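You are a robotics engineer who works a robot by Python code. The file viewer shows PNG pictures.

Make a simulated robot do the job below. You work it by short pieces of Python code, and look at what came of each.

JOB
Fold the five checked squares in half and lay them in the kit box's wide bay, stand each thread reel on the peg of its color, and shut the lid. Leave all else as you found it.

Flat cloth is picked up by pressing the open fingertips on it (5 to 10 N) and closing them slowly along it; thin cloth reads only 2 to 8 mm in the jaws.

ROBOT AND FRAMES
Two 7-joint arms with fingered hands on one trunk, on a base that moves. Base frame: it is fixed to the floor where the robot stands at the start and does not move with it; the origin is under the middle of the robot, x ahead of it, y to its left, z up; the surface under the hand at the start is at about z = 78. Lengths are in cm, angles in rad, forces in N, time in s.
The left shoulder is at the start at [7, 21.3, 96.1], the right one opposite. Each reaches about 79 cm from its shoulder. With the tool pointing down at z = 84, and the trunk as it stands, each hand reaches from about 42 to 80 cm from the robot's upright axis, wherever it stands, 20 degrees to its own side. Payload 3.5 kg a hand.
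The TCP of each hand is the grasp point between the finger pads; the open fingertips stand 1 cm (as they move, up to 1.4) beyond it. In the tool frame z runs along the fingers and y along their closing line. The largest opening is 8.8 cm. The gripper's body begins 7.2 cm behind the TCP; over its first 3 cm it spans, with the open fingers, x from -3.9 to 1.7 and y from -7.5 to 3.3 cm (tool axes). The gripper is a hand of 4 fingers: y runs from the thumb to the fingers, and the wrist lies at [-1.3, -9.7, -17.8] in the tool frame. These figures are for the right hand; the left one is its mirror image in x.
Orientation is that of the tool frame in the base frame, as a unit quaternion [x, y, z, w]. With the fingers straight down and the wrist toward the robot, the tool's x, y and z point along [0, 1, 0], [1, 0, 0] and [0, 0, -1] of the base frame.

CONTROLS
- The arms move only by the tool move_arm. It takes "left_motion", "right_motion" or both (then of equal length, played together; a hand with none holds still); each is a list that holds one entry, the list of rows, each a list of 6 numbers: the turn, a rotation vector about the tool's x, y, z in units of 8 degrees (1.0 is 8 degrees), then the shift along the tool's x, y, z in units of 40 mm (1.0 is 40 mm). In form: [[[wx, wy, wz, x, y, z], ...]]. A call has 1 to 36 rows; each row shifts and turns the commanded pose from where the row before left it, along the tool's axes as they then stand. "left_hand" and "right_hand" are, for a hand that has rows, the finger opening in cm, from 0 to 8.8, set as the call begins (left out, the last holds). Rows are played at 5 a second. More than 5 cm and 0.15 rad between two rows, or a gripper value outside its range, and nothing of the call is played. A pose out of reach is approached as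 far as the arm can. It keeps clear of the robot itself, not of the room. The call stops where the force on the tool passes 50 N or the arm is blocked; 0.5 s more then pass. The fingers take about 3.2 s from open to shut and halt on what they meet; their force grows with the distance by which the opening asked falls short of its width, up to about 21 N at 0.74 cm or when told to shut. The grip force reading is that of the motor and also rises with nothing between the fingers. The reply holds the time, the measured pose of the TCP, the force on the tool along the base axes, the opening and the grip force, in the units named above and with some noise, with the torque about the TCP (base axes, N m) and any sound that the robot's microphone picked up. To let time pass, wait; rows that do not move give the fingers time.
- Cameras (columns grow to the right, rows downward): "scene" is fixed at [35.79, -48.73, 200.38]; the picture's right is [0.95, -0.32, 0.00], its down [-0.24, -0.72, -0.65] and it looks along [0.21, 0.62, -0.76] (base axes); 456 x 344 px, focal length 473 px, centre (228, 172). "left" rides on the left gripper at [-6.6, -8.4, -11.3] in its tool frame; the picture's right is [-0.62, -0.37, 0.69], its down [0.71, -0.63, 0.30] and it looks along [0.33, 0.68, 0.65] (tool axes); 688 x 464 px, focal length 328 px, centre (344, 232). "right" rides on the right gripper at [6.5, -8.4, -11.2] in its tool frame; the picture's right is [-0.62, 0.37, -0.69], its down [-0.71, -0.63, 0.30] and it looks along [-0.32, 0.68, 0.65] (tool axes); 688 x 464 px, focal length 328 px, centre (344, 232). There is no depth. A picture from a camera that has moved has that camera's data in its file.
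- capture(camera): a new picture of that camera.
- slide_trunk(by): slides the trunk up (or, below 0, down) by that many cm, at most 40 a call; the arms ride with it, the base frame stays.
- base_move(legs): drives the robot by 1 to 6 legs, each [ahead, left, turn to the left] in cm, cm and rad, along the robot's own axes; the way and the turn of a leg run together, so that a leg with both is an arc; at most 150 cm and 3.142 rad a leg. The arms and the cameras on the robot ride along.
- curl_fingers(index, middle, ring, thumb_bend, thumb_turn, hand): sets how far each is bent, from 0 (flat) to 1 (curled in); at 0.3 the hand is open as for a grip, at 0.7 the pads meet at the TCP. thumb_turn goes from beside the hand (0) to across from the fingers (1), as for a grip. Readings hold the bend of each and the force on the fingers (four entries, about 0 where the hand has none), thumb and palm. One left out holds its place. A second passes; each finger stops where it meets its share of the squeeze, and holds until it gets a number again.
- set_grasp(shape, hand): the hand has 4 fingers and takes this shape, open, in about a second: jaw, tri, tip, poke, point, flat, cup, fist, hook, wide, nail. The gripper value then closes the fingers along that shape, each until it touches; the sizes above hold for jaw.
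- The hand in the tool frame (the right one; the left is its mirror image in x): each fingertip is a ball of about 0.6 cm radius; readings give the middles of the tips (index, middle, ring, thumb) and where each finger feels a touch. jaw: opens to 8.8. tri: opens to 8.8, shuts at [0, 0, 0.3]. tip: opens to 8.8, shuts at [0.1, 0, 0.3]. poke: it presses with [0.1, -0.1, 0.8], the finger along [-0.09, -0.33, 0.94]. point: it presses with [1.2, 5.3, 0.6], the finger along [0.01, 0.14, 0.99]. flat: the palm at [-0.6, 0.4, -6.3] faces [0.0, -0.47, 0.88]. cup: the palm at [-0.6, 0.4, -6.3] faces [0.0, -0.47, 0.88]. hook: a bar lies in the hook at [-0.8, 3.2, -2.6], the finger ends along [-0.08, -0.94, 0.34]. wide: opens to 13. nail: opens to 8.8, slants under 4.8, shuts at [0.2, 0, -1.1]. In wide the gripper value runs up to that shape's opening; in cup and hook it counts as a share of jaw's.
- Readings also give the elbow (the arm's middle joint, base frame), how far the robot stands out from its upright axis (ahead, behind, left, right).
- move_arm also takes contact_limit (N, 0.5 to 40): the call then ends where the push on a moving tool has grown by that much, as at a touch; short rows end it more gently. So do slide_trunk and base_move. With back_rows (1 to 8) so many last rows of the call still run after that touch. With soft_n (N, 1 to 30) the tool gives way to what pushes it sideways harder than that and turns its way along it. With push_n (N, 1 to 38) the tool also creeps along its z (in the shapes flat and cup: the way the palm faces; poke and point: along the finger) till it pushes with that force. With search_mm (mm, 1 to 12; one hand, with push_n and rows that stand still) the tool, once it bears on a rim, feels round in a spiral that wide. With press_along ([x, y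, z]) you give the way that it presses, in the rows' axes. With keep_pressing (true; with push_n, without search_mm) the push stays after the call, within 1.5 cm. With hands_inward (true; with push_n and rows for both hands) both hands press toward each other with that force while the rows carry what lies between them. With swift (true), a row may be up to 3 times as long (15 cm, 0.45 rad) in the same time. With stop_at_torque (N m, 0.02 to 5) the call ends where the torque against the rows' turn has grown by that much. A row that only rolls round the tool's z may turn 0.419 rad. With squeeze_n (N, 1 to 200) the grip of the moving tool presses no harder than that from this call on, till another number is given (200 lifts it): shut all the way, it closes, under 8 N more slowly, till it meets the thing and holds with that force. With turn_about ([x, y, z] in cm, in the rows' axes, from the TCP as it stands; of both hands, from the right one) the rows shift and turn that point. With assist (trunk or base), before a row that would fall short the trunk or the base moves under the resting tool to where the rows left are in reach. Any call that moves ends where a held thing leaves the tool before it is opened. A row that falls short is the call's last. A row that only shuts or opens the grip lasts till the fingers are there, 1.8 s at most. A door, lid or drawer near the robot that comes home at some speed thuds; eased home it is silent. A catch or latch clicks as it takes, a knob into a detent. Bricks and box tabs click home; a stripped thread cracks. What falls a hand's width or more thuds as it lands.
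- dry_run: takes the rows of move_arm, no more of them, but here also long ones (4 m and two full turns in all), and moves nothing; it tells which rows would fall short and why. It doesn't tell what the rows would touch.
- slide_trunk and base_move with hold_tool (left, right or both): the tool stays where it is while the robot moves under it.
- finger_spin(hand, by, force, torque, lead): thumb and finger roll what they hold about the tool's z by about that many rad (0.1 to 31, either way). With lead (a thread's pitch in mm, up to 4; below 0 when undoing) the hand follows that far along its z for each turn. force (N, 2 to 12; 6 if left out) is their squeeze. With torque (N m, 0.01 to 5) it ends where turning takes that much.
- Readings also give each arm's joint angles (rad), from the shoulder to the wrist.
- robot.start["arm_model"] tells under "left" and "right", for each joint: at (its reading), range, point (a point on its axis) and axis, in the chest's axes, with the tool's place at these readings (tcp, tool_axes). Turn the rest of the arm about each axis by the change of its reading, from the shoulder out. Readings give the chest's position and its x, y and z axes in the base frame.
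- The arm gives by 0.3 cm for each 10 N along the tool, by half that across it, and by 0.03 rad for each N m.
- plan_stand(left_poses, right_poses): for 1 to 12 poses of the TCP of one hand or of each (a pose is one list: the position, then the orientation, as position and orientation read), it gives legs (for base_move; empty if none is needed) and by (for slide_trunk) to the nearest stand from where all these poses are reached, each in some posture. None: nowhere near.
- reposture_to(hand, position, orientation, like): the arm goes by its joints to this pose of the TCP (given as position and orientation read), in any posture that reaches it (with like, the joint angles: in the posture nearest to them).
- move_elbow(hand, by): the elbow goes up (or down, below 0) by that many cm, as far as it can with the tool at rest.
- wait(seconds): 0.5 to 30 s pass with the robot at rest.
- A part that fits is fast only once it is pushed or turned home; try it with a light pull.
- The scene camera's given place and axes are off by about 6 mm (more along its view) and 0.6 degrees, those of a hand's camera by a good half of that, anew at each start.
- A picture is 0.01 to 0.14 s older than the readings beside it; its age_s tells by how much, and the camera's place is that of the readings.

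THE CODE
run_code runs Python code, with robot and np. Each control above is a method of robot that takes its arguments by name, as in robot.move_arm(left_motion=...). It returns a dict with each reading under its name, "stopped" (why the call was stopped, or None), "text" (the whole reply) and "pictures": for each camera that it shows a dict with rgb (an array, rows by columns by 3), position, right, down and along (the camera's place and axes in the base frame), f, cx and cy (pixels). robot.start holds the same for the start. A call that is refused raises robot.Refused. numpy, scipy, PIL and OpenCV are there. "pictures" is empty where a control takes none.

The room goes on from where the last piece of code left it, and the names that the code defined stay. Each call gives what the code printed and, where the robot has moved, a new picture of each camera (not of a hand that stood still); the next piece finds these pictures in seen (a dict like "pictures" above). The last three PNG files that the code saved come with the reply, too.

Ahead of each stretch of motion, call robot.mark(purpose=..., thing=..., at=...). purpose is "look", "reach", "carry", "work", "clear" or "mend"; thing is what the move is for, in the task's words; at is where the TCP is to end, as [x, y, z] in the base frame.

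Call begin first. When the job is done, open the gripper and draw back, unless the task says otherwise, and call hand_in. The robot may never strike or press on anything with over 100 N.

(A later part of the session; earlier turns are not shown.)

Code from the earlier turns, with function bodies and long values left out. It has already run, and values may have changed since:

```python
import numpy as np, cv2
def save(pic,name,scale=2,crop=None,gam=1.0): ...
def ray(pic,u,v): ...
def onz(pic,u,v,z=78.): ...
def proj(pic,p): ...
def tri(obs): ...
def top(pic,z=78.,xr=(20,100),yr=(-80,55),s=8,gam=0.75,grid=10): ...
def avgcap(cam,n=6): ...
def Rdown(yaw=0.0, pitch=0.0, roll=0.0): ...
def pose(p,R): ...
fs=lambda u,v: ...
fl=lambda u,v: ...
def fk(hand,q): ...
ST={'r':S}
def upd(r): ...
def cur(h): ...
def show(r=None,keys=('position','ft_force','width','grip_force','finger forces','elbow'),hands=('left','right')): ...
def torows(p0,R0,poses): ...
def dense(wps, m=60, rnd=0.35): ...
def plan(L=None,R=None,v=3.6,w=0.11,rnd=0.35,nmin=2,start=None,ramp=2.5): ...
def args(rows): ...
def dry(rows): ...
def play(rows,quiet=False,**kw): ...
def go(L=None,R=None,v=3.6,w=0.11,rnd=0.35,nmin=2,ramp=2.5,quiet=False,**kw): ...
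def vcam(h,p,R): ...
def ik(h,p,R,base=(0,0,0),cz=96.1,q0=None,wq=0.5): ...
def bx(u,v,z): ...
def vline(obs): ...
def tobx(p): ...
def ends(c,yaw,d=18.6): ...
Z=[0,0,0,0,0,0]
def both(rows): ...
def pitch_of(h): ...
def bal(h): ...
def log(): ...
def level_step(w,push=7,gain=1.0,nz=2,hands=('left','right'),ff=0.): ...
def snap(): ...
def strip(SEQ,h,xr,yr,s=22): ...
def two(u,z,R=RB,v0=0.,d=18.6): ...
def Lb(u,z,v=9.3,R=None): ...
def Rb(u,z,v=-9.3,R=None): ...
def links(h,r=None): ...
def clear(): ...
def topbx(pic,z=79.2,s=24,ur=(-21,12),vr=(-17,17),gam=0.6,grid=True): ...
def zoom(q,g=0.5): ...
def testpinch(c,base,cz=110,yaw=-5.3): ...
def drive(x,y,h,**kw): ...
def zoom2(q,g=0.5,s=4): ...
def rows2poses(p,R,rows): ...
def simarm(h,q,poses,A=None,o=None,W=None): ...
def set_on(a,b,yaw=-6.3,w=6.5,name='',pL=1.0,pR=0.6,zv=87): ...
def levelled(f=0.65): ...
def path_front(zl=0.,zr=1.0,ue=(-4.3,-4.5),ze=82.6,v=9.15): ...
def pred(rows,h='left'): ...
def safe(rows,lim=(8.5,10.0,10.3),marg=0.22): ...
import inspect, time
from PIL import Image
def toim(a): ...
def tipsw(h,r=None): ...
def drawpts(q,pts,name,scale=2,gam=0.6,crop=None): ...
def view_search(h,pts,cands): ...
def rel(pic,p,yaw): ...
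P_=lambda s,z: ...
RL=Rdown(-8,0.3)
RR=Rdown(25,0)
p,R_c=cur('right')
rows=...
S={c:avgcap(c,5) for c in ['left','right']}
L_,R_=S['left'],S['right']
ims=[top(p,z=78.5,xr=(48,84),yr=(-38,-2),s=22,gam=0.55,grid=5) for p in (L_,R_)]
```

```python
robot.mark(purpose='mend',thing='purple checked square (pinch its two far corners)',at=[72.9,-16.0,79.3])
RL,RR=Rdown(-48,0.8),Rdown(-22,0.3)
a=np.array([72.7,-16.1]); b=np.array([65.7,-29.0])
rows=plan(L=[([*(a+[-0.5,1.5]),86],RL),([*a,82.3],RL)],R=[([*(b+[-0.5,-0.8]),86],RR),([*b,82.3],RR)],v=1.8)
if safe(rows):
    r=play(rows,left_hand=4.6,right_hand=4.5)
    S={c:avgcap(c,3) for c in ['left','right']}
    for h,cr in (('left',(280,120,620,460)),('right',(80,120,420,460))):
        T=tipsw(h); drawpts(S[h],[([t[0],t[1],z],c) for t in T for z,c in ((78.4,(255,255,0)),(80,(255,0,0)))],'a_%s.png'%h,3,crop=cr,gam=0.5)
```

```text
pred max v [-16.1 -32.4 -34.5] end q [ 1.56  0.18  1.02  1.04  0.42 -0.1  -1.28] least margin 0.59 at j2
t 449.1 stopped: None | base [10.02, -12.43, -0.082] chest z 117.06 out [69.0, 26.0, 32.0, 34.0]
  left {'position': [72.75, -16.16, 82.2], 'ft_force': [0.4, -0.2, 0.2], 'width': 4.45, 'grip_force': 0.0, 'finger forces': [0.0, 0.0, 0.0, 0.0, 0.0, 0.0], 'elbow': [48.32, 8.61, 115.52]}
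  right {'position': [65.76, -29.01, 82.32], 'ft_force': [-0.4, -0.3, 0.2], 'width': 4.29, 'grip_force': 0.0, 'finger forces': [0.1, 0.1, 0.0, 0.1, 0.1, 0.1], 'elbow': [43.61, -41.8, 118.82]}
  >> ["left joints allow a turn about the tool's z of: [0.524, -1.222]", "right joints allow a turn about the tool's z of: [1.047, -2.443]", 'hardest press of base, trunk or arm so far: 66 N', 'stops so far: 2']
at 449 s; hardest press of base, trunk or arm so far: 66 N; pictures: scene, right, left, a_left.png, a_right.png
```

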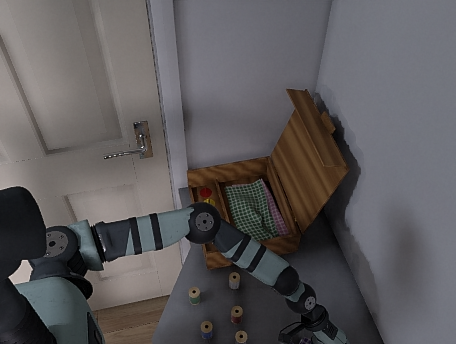

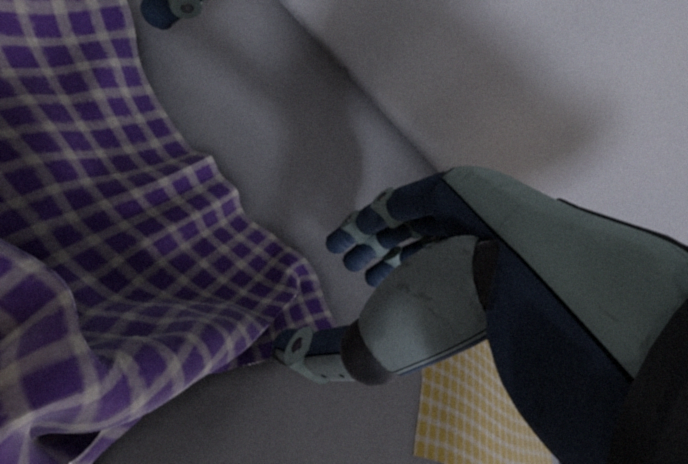

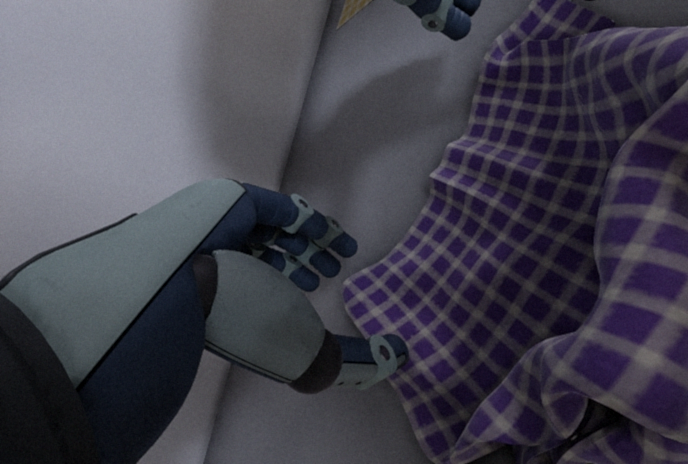

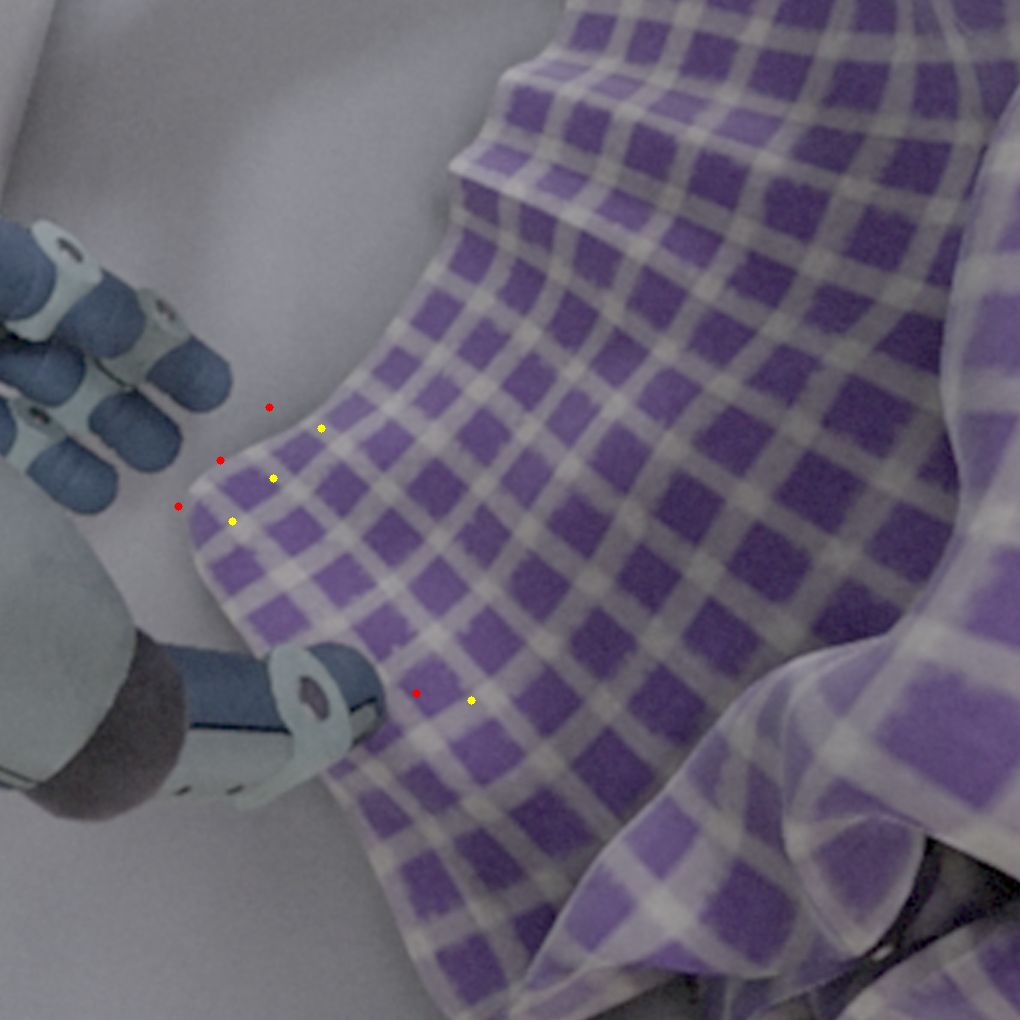

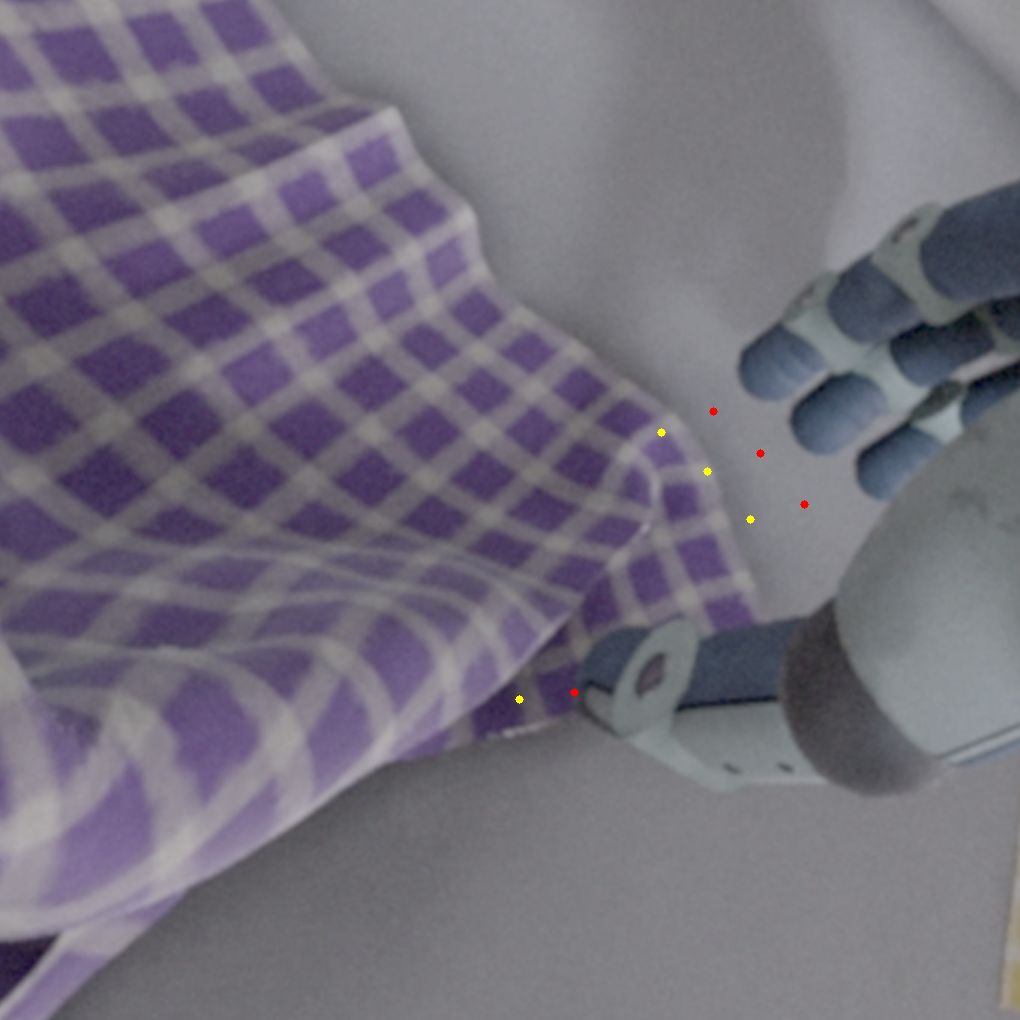

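```python
a=np.array([72.5,-15.9]); b=np.array([65.6,-28.8])
r=go(L=[([*a,79.75],RL)],R=[([*b,79.75],RR)],v=1.2,quiet=True)
upd(robot.move_arm(**both([Z]*5),push_n=8)); log()
S={c:avgcap(c,2) for c in ['left','right']}
save(S['left'],'a_left.png',3,crop=(280,140,560,440),gam=0.45); save(S['right'],'a_right.png',3,crop=(140,140,420,440),gam=0.45)
```

```text
t452.2 | l w4.64 z79.32 p0.9 F[0.0, -0.7, 9.6] y-3.0 f(2.91,0.46,0.29) th(-2.92,0.36) | r w4.51 z79.24 p0.3 F[0.1, -0.6, 7.4] y-3.1 f(2.95,0.32,0.26) th(-2.87,0.35)
at 452 s; hardest press of base, trunk or arm so far: 66 N; pictures: scene, right, left, a_left.png, a_right.png
```

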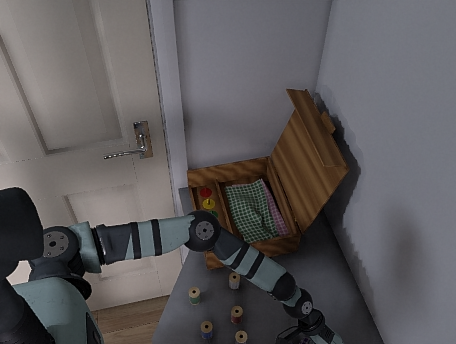

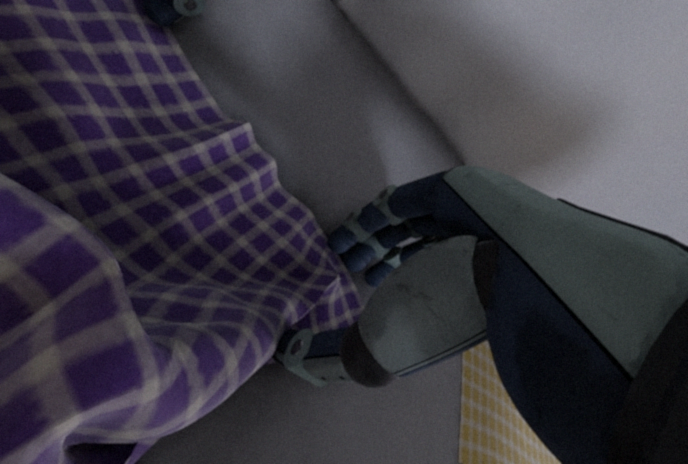

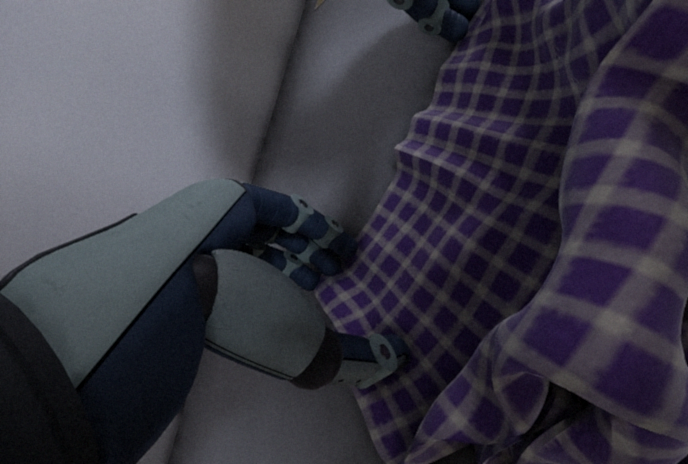

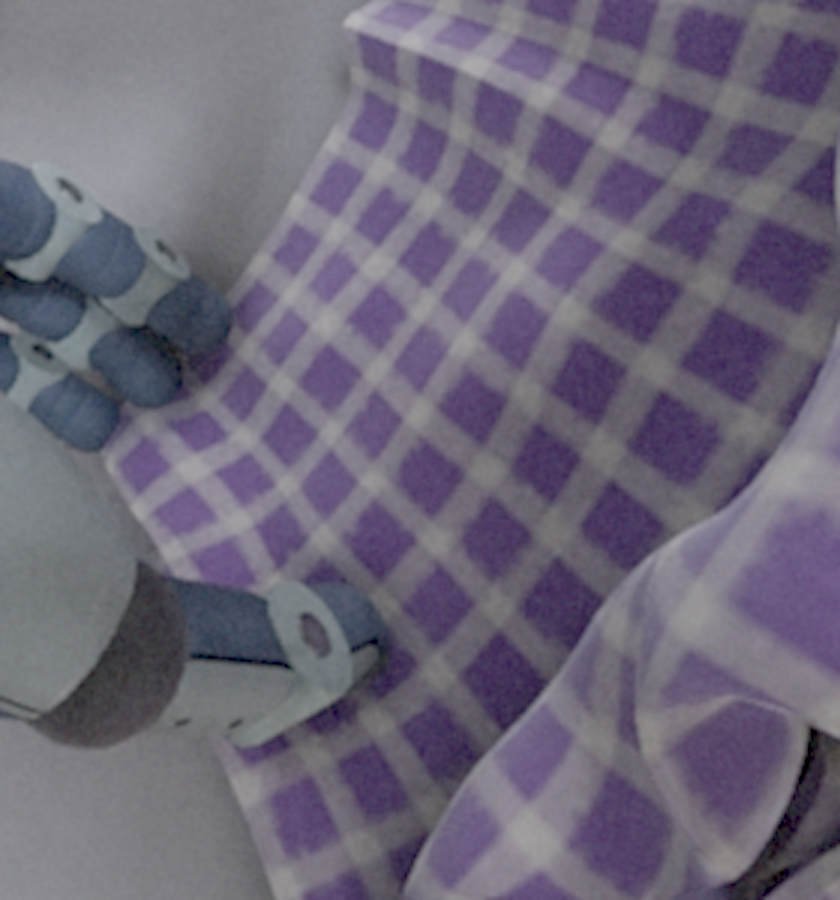

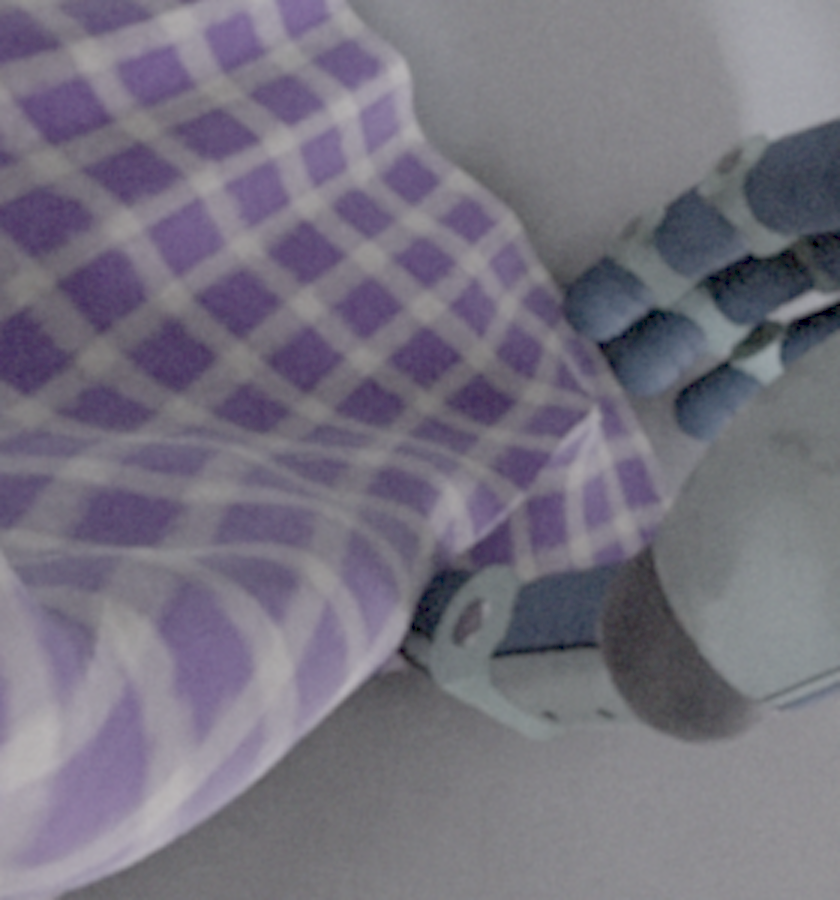

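```python
level_step(None,push=8,gain=1.2)
if not levelled(0.8): level_step(None,push=8,gain=0.8)
r=upd(robot.move_arm(**both([Z]*10),left_hand=0.0,right_hand=0.0,push_n=6)); log(); print(r['stopped'],r['left_fingertips'],r['right_fingertips'])
S={c:avgcap(c,2) for c in ['left','right']}
save(S['left'],'a_left.png',3,crop=(280,140,560,440),gam=0.45); save(S['right'],'a_right.png',3,crop=(140,140,420,440),gam=0.45)
```

```text
t453.4 | l w4.61 z79.29 p0.6 F[-0.6, -0.6, 7.7] y2.2 f(2.94,0.34,0.30) th(-2.89,0.22) | r w4.54 z79.23 p0.1 F[-0.4, -0.7, 8.4] y0.6 f(2.81,0.24,0.23) th(-2.99,0.33) 
t457.9 | l w0.00 z79.31 p0.1 F[-1.2, 0.4, 5.8] y-1.2 f(0.44,0.20,0.36) th(-0.51,0.18) | r w0.06 z79.15 p-0.2 F[-2.3, -0.7, 6.0] y1.5 f(0.49,0.25,0.17) th(-0.11,-0.10) 
None [[-0.27, 0.8, 0.2], [0.88, 0.08, 0.36], [2.34, 0.1, -0.02], [-0.11, -0.51, 0.18]] [[0.47, 1.21, 0.25], [-1.0, -0.22, 0.17], [-2.3, 0.32, 0.01], [0.35, -0.11, -0.1]]
at 458 s; hardest press of base, trunk or arm so far: 66 N; pictures: scene, right, left, a_left.png, a_right.png
```

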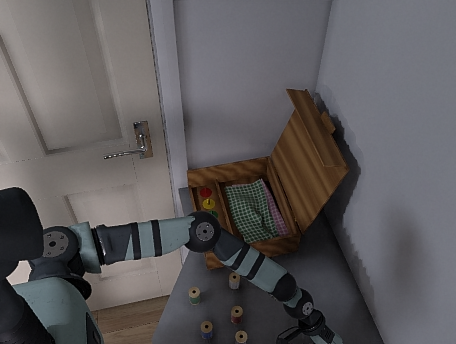

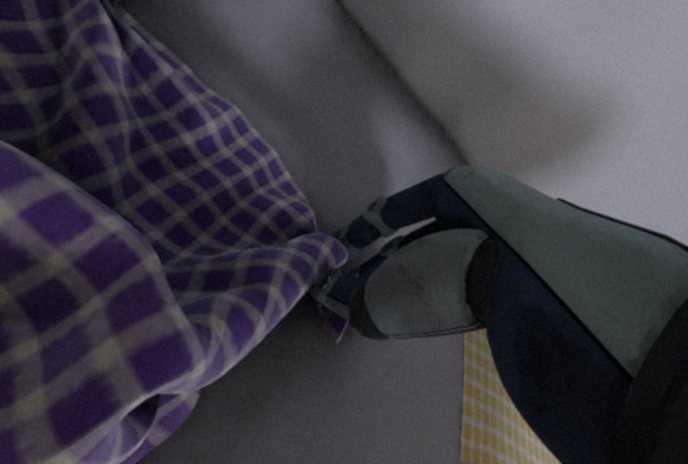

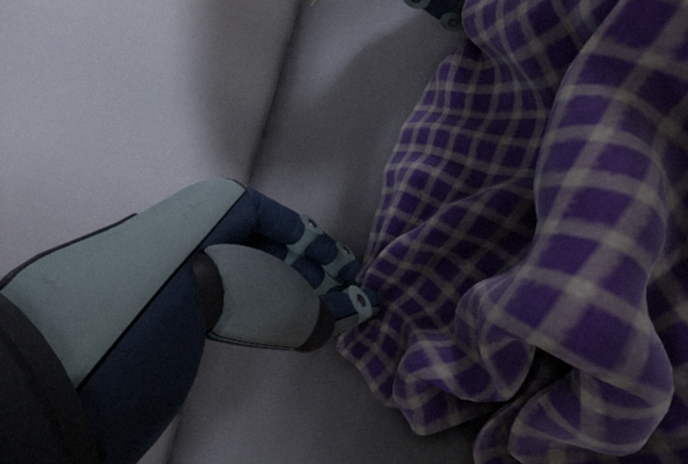

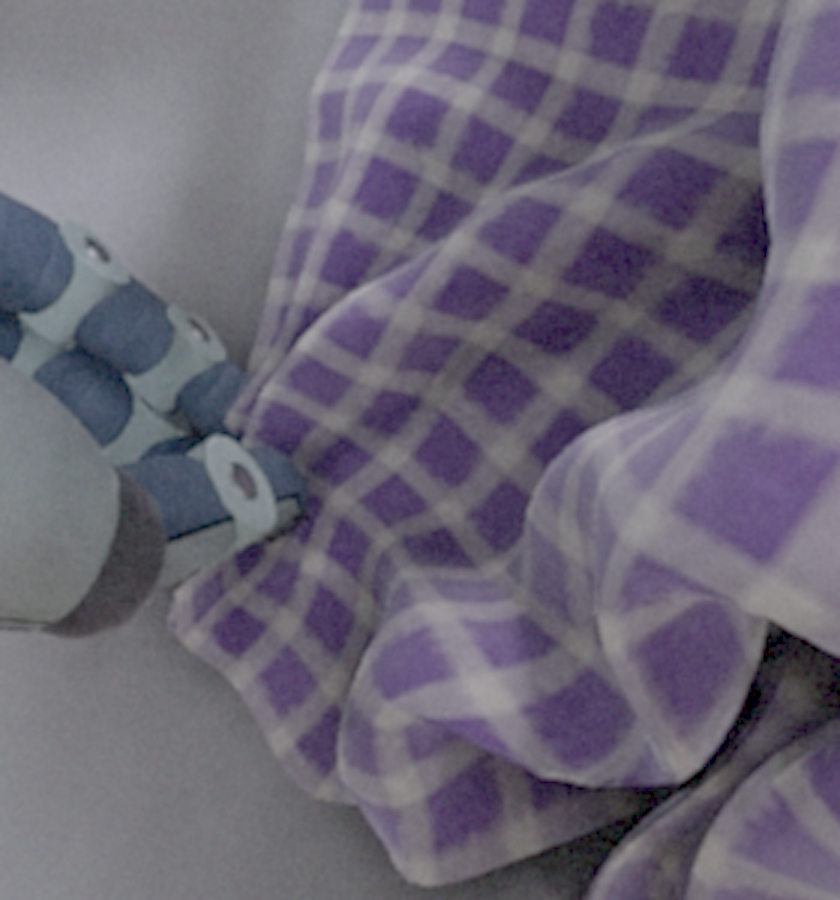

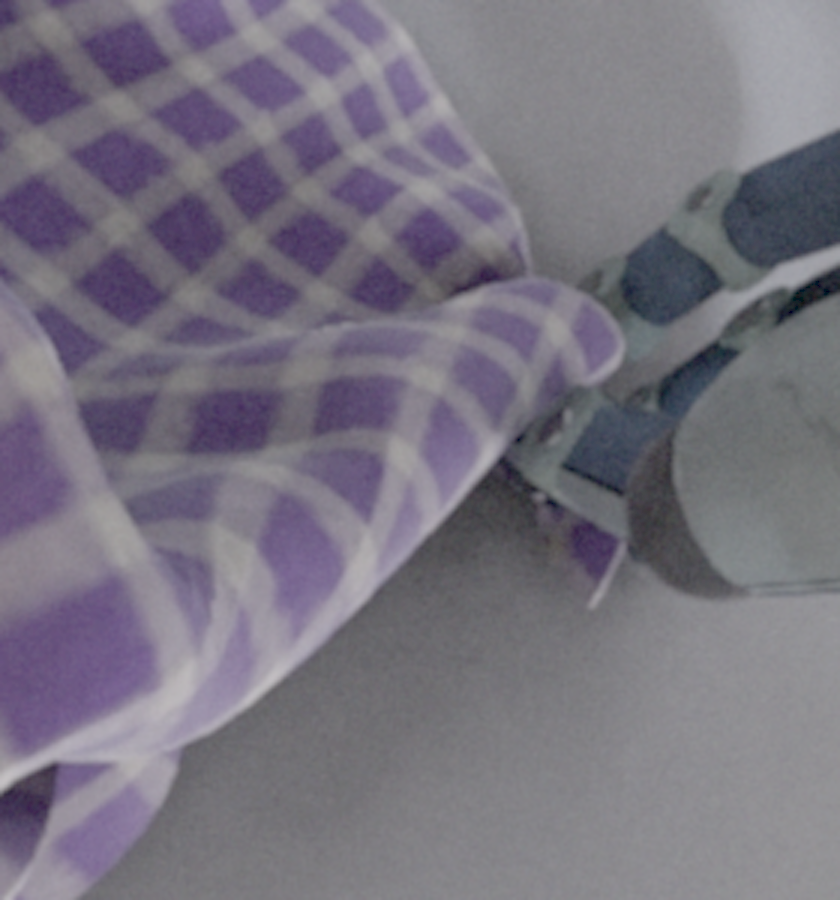

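```python
robot.mark(purpose='mend',thing='purple checked square (lift by two corners)',at=[72,-13,87])
rows=plan(L=[([72.5,-15.9,81.5],RL),([72,-13.5,87],Rdown(-35,3))],R=[([65.6,-28.8,81.5],RR),([67,-29.5,87],Rdown(-12,3))],v=1.2)
if safe(rows):
    r=play(rows); print(r['left_fingertips'],r['right_fingertips'])
    S={c:avgcap(c,2) for c in ['left','right']}
    save(S['left'],'a_left.png',2,gam=0.5); save(S['right'],'a_right.png',2,gam=0.5)
```

```text
pred max v [-21.1 -35.5 -38.4] end q [ 1.69  0.32  1.04  1.33  0.51  0.14 -1.03] least margin 0.55 at j2
t 460.2 stopped: None | base [10.02, -12.43, -0.082] chest z 116.95 out [66.0, 26.0, 36.0, 36.0]
  left {'position': [72.04, -13.43, 86.61], 'ft_force': [-0.3, -1.7, 0.0], 'width': 0.0, 'grip_force': 21.0, 'finger forces': [0.0, 0.0, 0.1, 0.1, 0.0, 0.1], 'elbow': [47.9, 12.6, 119.2]}
  right {'position': [67.04, -29.43, 86.68], 'ft_force': [0.0, 1.6, 0.6], 'width': 0.06, 'grip_force': 21.4, 'finger forces': [0.0, 0.1, 0.0, 0.0, 0.0, 0.0], 'elbow': [42.39, -44.2, 121.98]}
  >> ["left joints allow a turn about the tool's z of: [1.222, -1.222]", "right joints allow a turn about the tool's z of: [1.222, -2.269]", 'hardest press of base, trunk or arm so far: 66 N', 'stops so far: 2']
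[[-0.27, 0.8, 0.2], [0.95, 0.23, 0.43], [2.34, 0.1, -0.02], [-0.11, -0.51, 0.18]] [[0.48, 1.42, 0.31], [-0.88, -0.39, 0.11], [-2.3, 0.32, 0.01], [0.36, 0.17, -0.01]]
at 460 s; hardest press of base, trunk or arm so far: 66 N; pictures: scene, right, left, a_left.png, a_right.png
```

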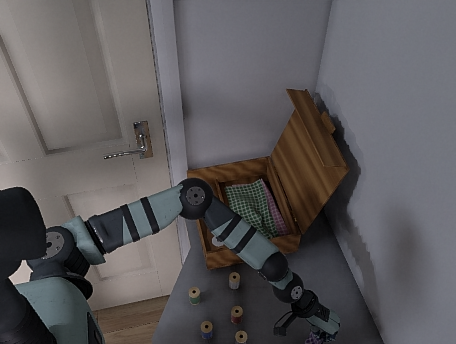

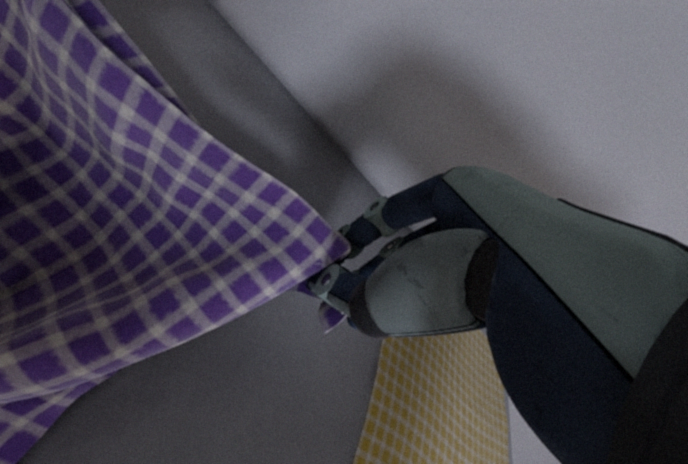

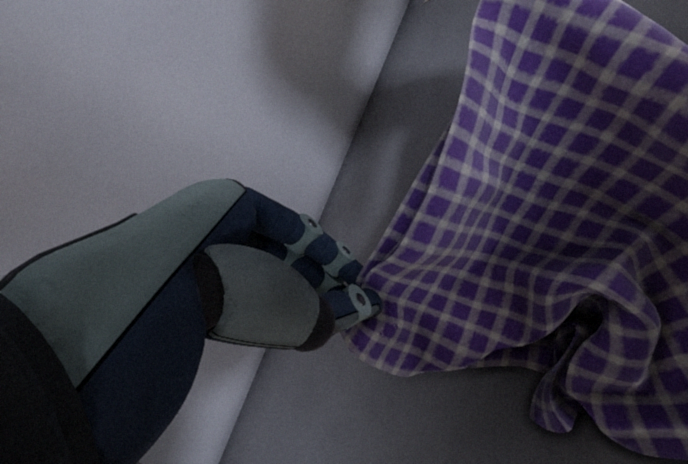

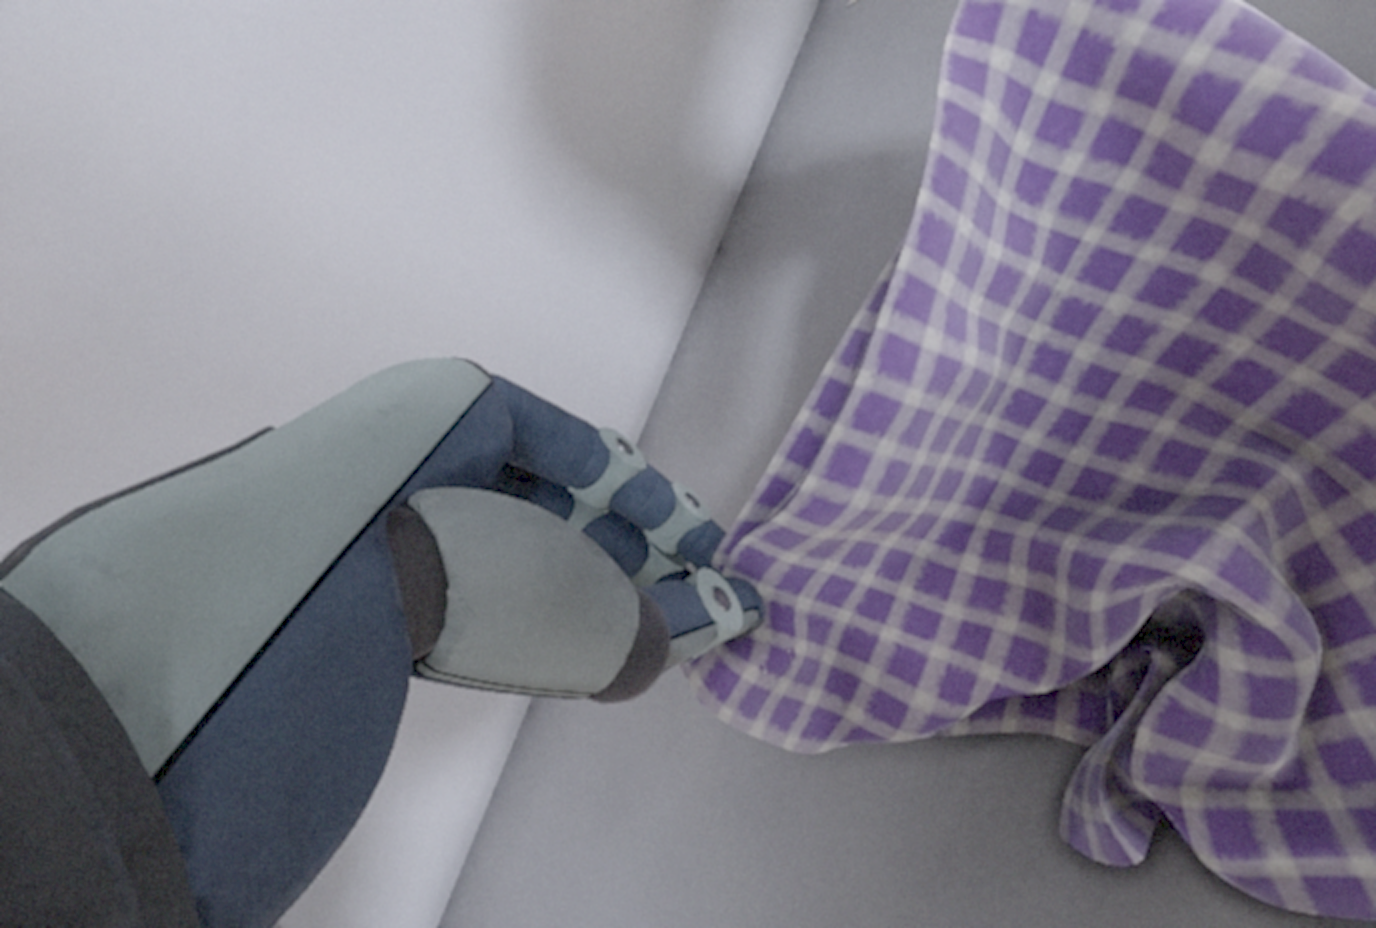

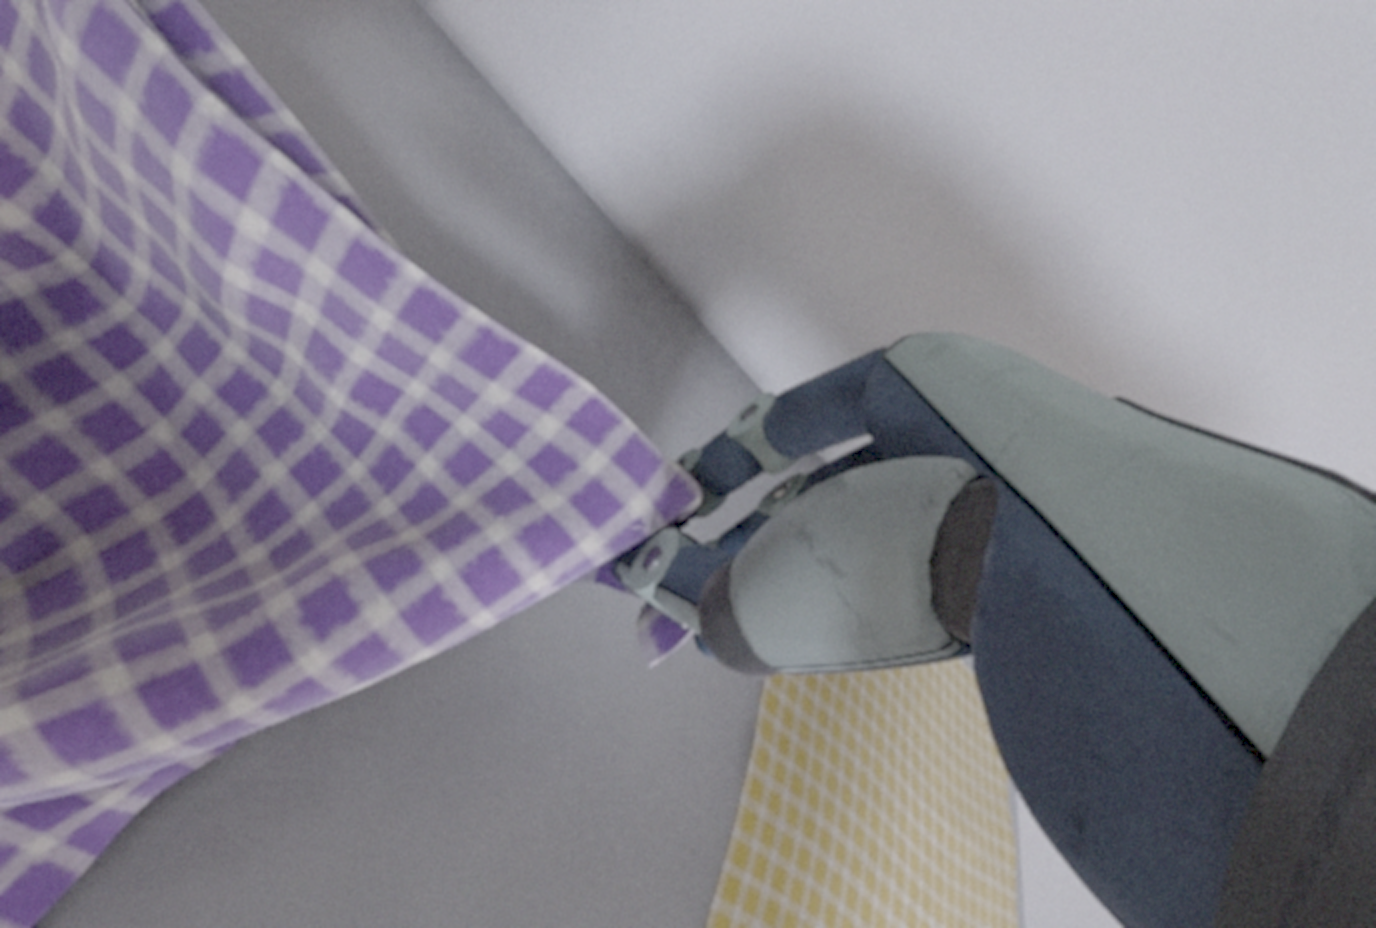

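```python
robot.mark(purpose='mend',thing='purple checked square (hang it flat)',at=[71,-13,104])
c=np.array([70.5,-21.3]); a,b=ends(c,-8,16.3)
rows=plan(L=[([*a,104],Rdown(-20,5))],R=[([*b,104],Rdown(2,5))],v=1.8)
if safe(rows):
    r=play(rows); print(r['left_fingertips'],r['right_fingertips'])
    time.sleep(3)
    S={c:avgcap(c,2) for c in ['left','right']}
    save(S['left'],'a_left.png',2,gam=0.5); save(S['right'],'a_right.png',2,gam=0.5)
```

```text
pred max v [-20.5 -35.4 -38.2] end q [ 2.04  0.31  1.18  1.47  0.92  0.12 -0.64] least margin 0.54 at j5
t 463.0 stopped: None | base [10.02, -12.43, -0.082] chest z 117.15 out [65.0, 26.0, 35.0, 40.0]
  left {'position': [71.68, -13.34, 103.99], 'ft_force': [0.2, -0.2, -0.1], 'width': 0.0, 'grip_force': 21.1, 'finger forces': [0.0, 0.0, 0.0, 0.0, 0.0, 0.0], 'elbow': [45.49, 12.51, 128.91]}
  right {'position': [69.3, -29.46, 103.98], 'ft_force': [-0.5, -0.1, 0.4], 'width': 0.06, 'grip_force': 21.0, 'finger forces': [0.0, 0.1, 0.0, 0.0, 0.0, 0.1], 'elbow': [37.91, -47.19, 130.59]}
  >> ["left joints allow a turn about the tool's z of: [1.745, -1.047]", "right joints allow a turn about the tool's z of: [1.222, -2.094]", 'hardest press of base, trunk or arm so far: 66 N', 'stops so far: 2']
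[[-0.27, 0.8, 0.2], [0.95, 0.23, 0.43], [2.34, 0.1, -0.02], [-0.11, -0.51, 0.18]] [[0.48, 1.42, 0.31], [-0.88, -0.39, 0.11], [-2.3, 0.32, 0.01], [0.37, 0.29, 0.02]]
at 464 s; hardest press of base, trunk or arm so far: 66 N; pictures: scene, right, left, a_left.png, a_right.png
```

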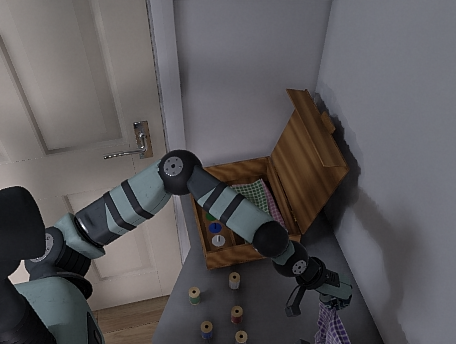

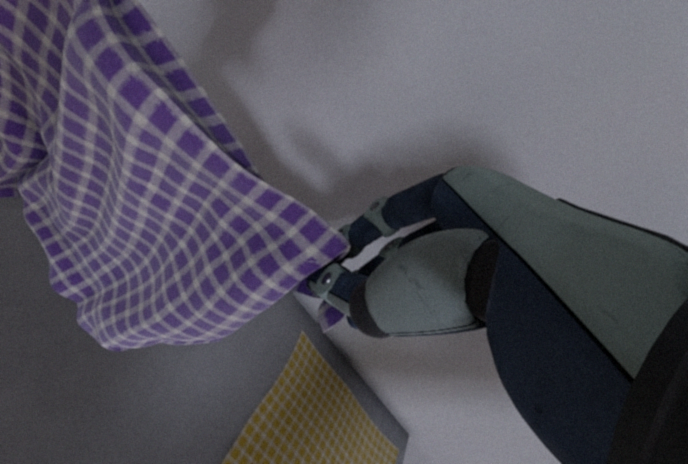

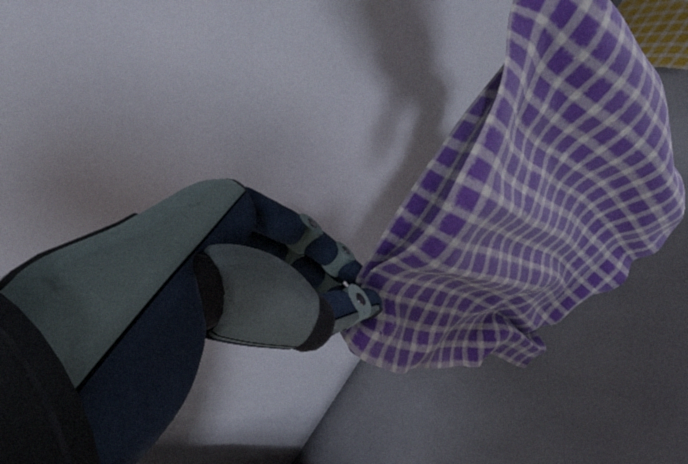

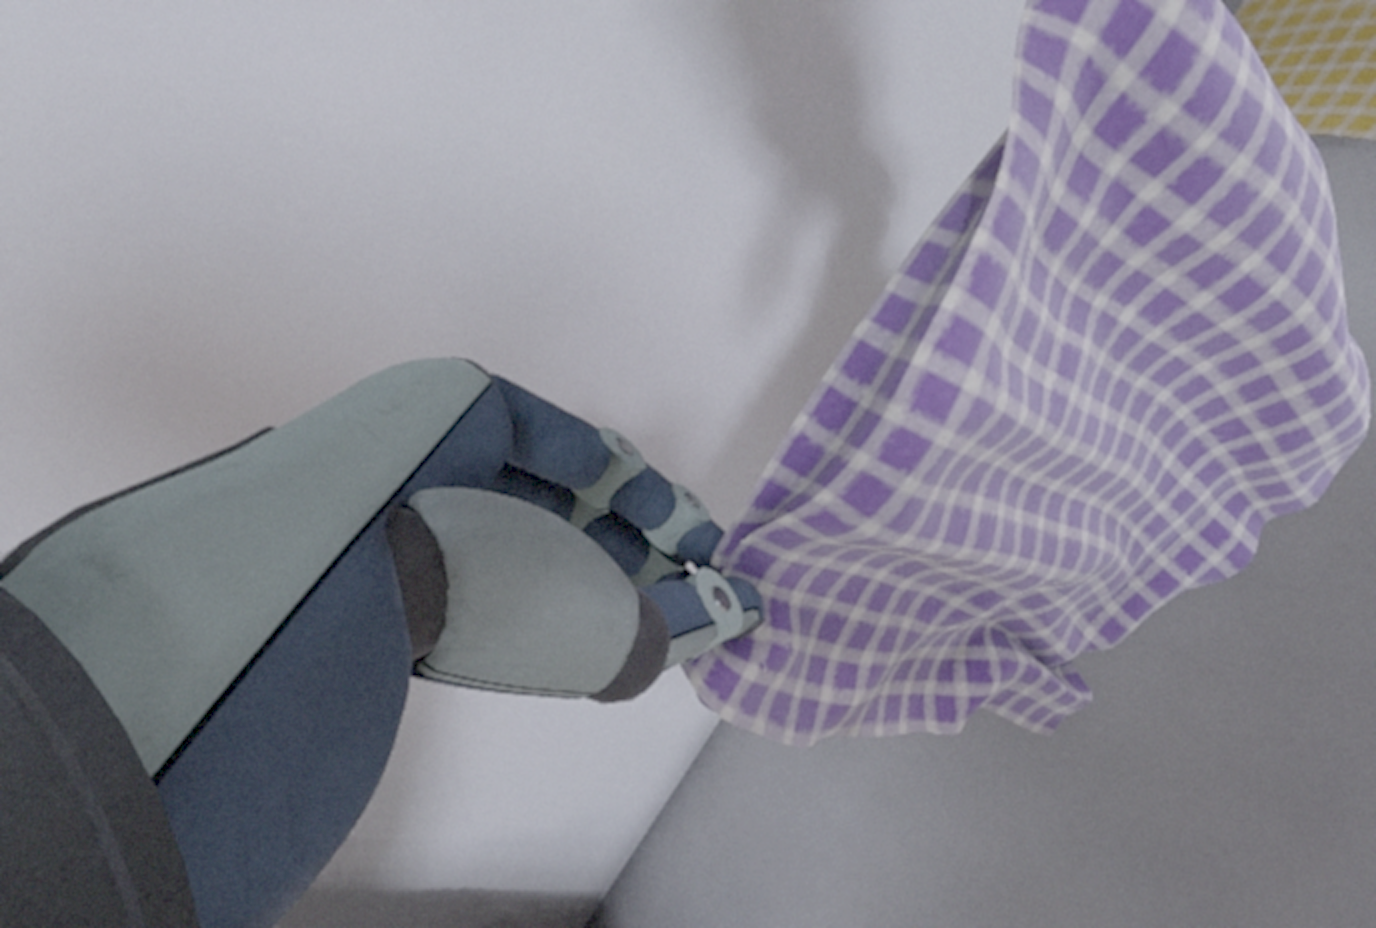

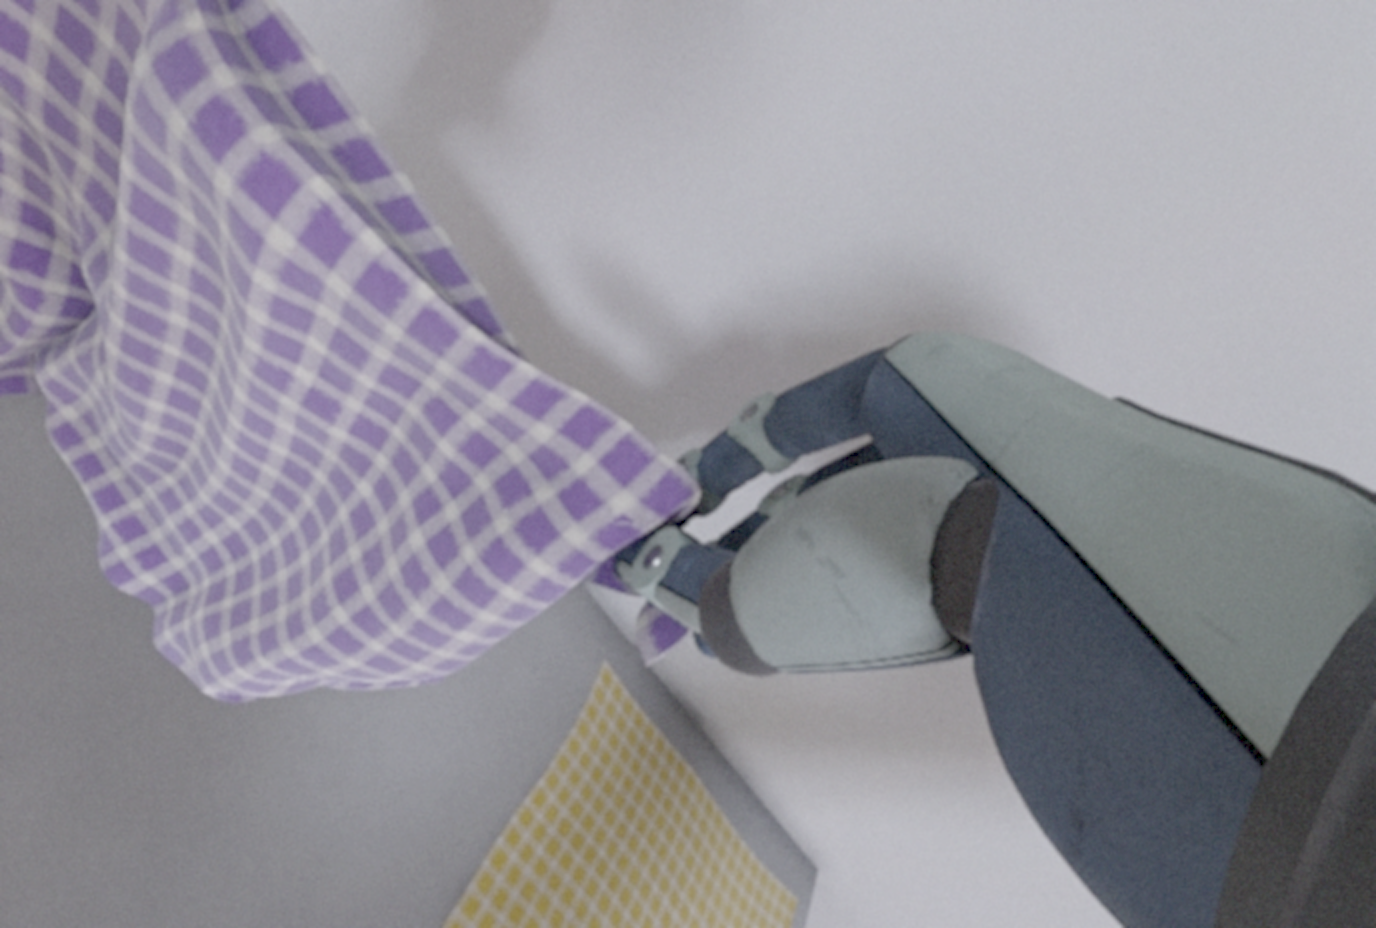

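```python
import inspect
for c in ['scene','left','right']:
    p=robot.capture(camera=c)['pictures'][c]
    globals()['Q_'+c]=p
    save(p,c+'.png',2 if c=='scene' else 1.5)
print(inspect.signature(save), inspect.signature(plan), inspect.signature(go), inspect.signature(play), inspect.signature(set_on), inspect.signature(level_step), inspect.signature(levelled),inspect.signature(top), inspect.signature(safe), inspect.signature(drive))
show(ST['r'])
```

```text
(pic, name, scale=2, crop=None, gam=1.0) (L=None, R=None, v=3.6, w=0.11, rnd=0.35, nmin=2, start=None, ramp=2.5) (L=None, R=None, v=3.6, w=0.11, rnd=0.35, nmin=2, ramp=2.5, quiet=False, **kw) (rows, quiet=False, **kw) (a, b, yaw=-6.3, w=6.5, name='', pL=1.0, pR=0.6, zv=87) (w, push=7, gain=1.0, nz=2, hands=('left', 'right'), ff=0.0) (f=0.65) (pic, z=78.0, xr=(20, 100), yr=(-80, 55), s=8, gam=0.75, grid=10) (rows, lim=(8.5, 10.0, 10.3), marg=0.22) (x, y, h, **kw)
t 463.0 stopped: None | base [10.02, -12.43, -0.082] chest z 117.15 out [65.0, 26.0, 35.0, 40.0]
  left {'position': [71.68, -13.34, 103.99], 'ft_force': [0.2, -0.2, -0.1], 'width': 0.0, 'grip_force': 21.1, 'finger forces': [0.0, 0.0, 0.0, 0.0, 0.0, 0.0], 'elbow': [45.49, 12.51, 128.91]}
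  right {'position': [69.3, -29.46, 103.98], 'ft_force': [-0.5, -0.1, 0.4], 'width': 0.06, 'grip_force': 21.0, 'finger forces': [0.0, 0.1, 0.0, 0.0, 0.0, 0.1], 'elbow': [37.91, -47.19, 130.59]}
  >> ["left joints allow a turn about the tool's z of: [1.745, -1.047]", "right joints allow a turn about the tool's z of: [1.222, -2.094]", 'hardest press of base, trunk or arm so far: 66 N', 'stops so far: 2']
at 464 s; hardest press of base, trunk or arm so far: 66 N; pictures: scene.png, left.png, right.png
```

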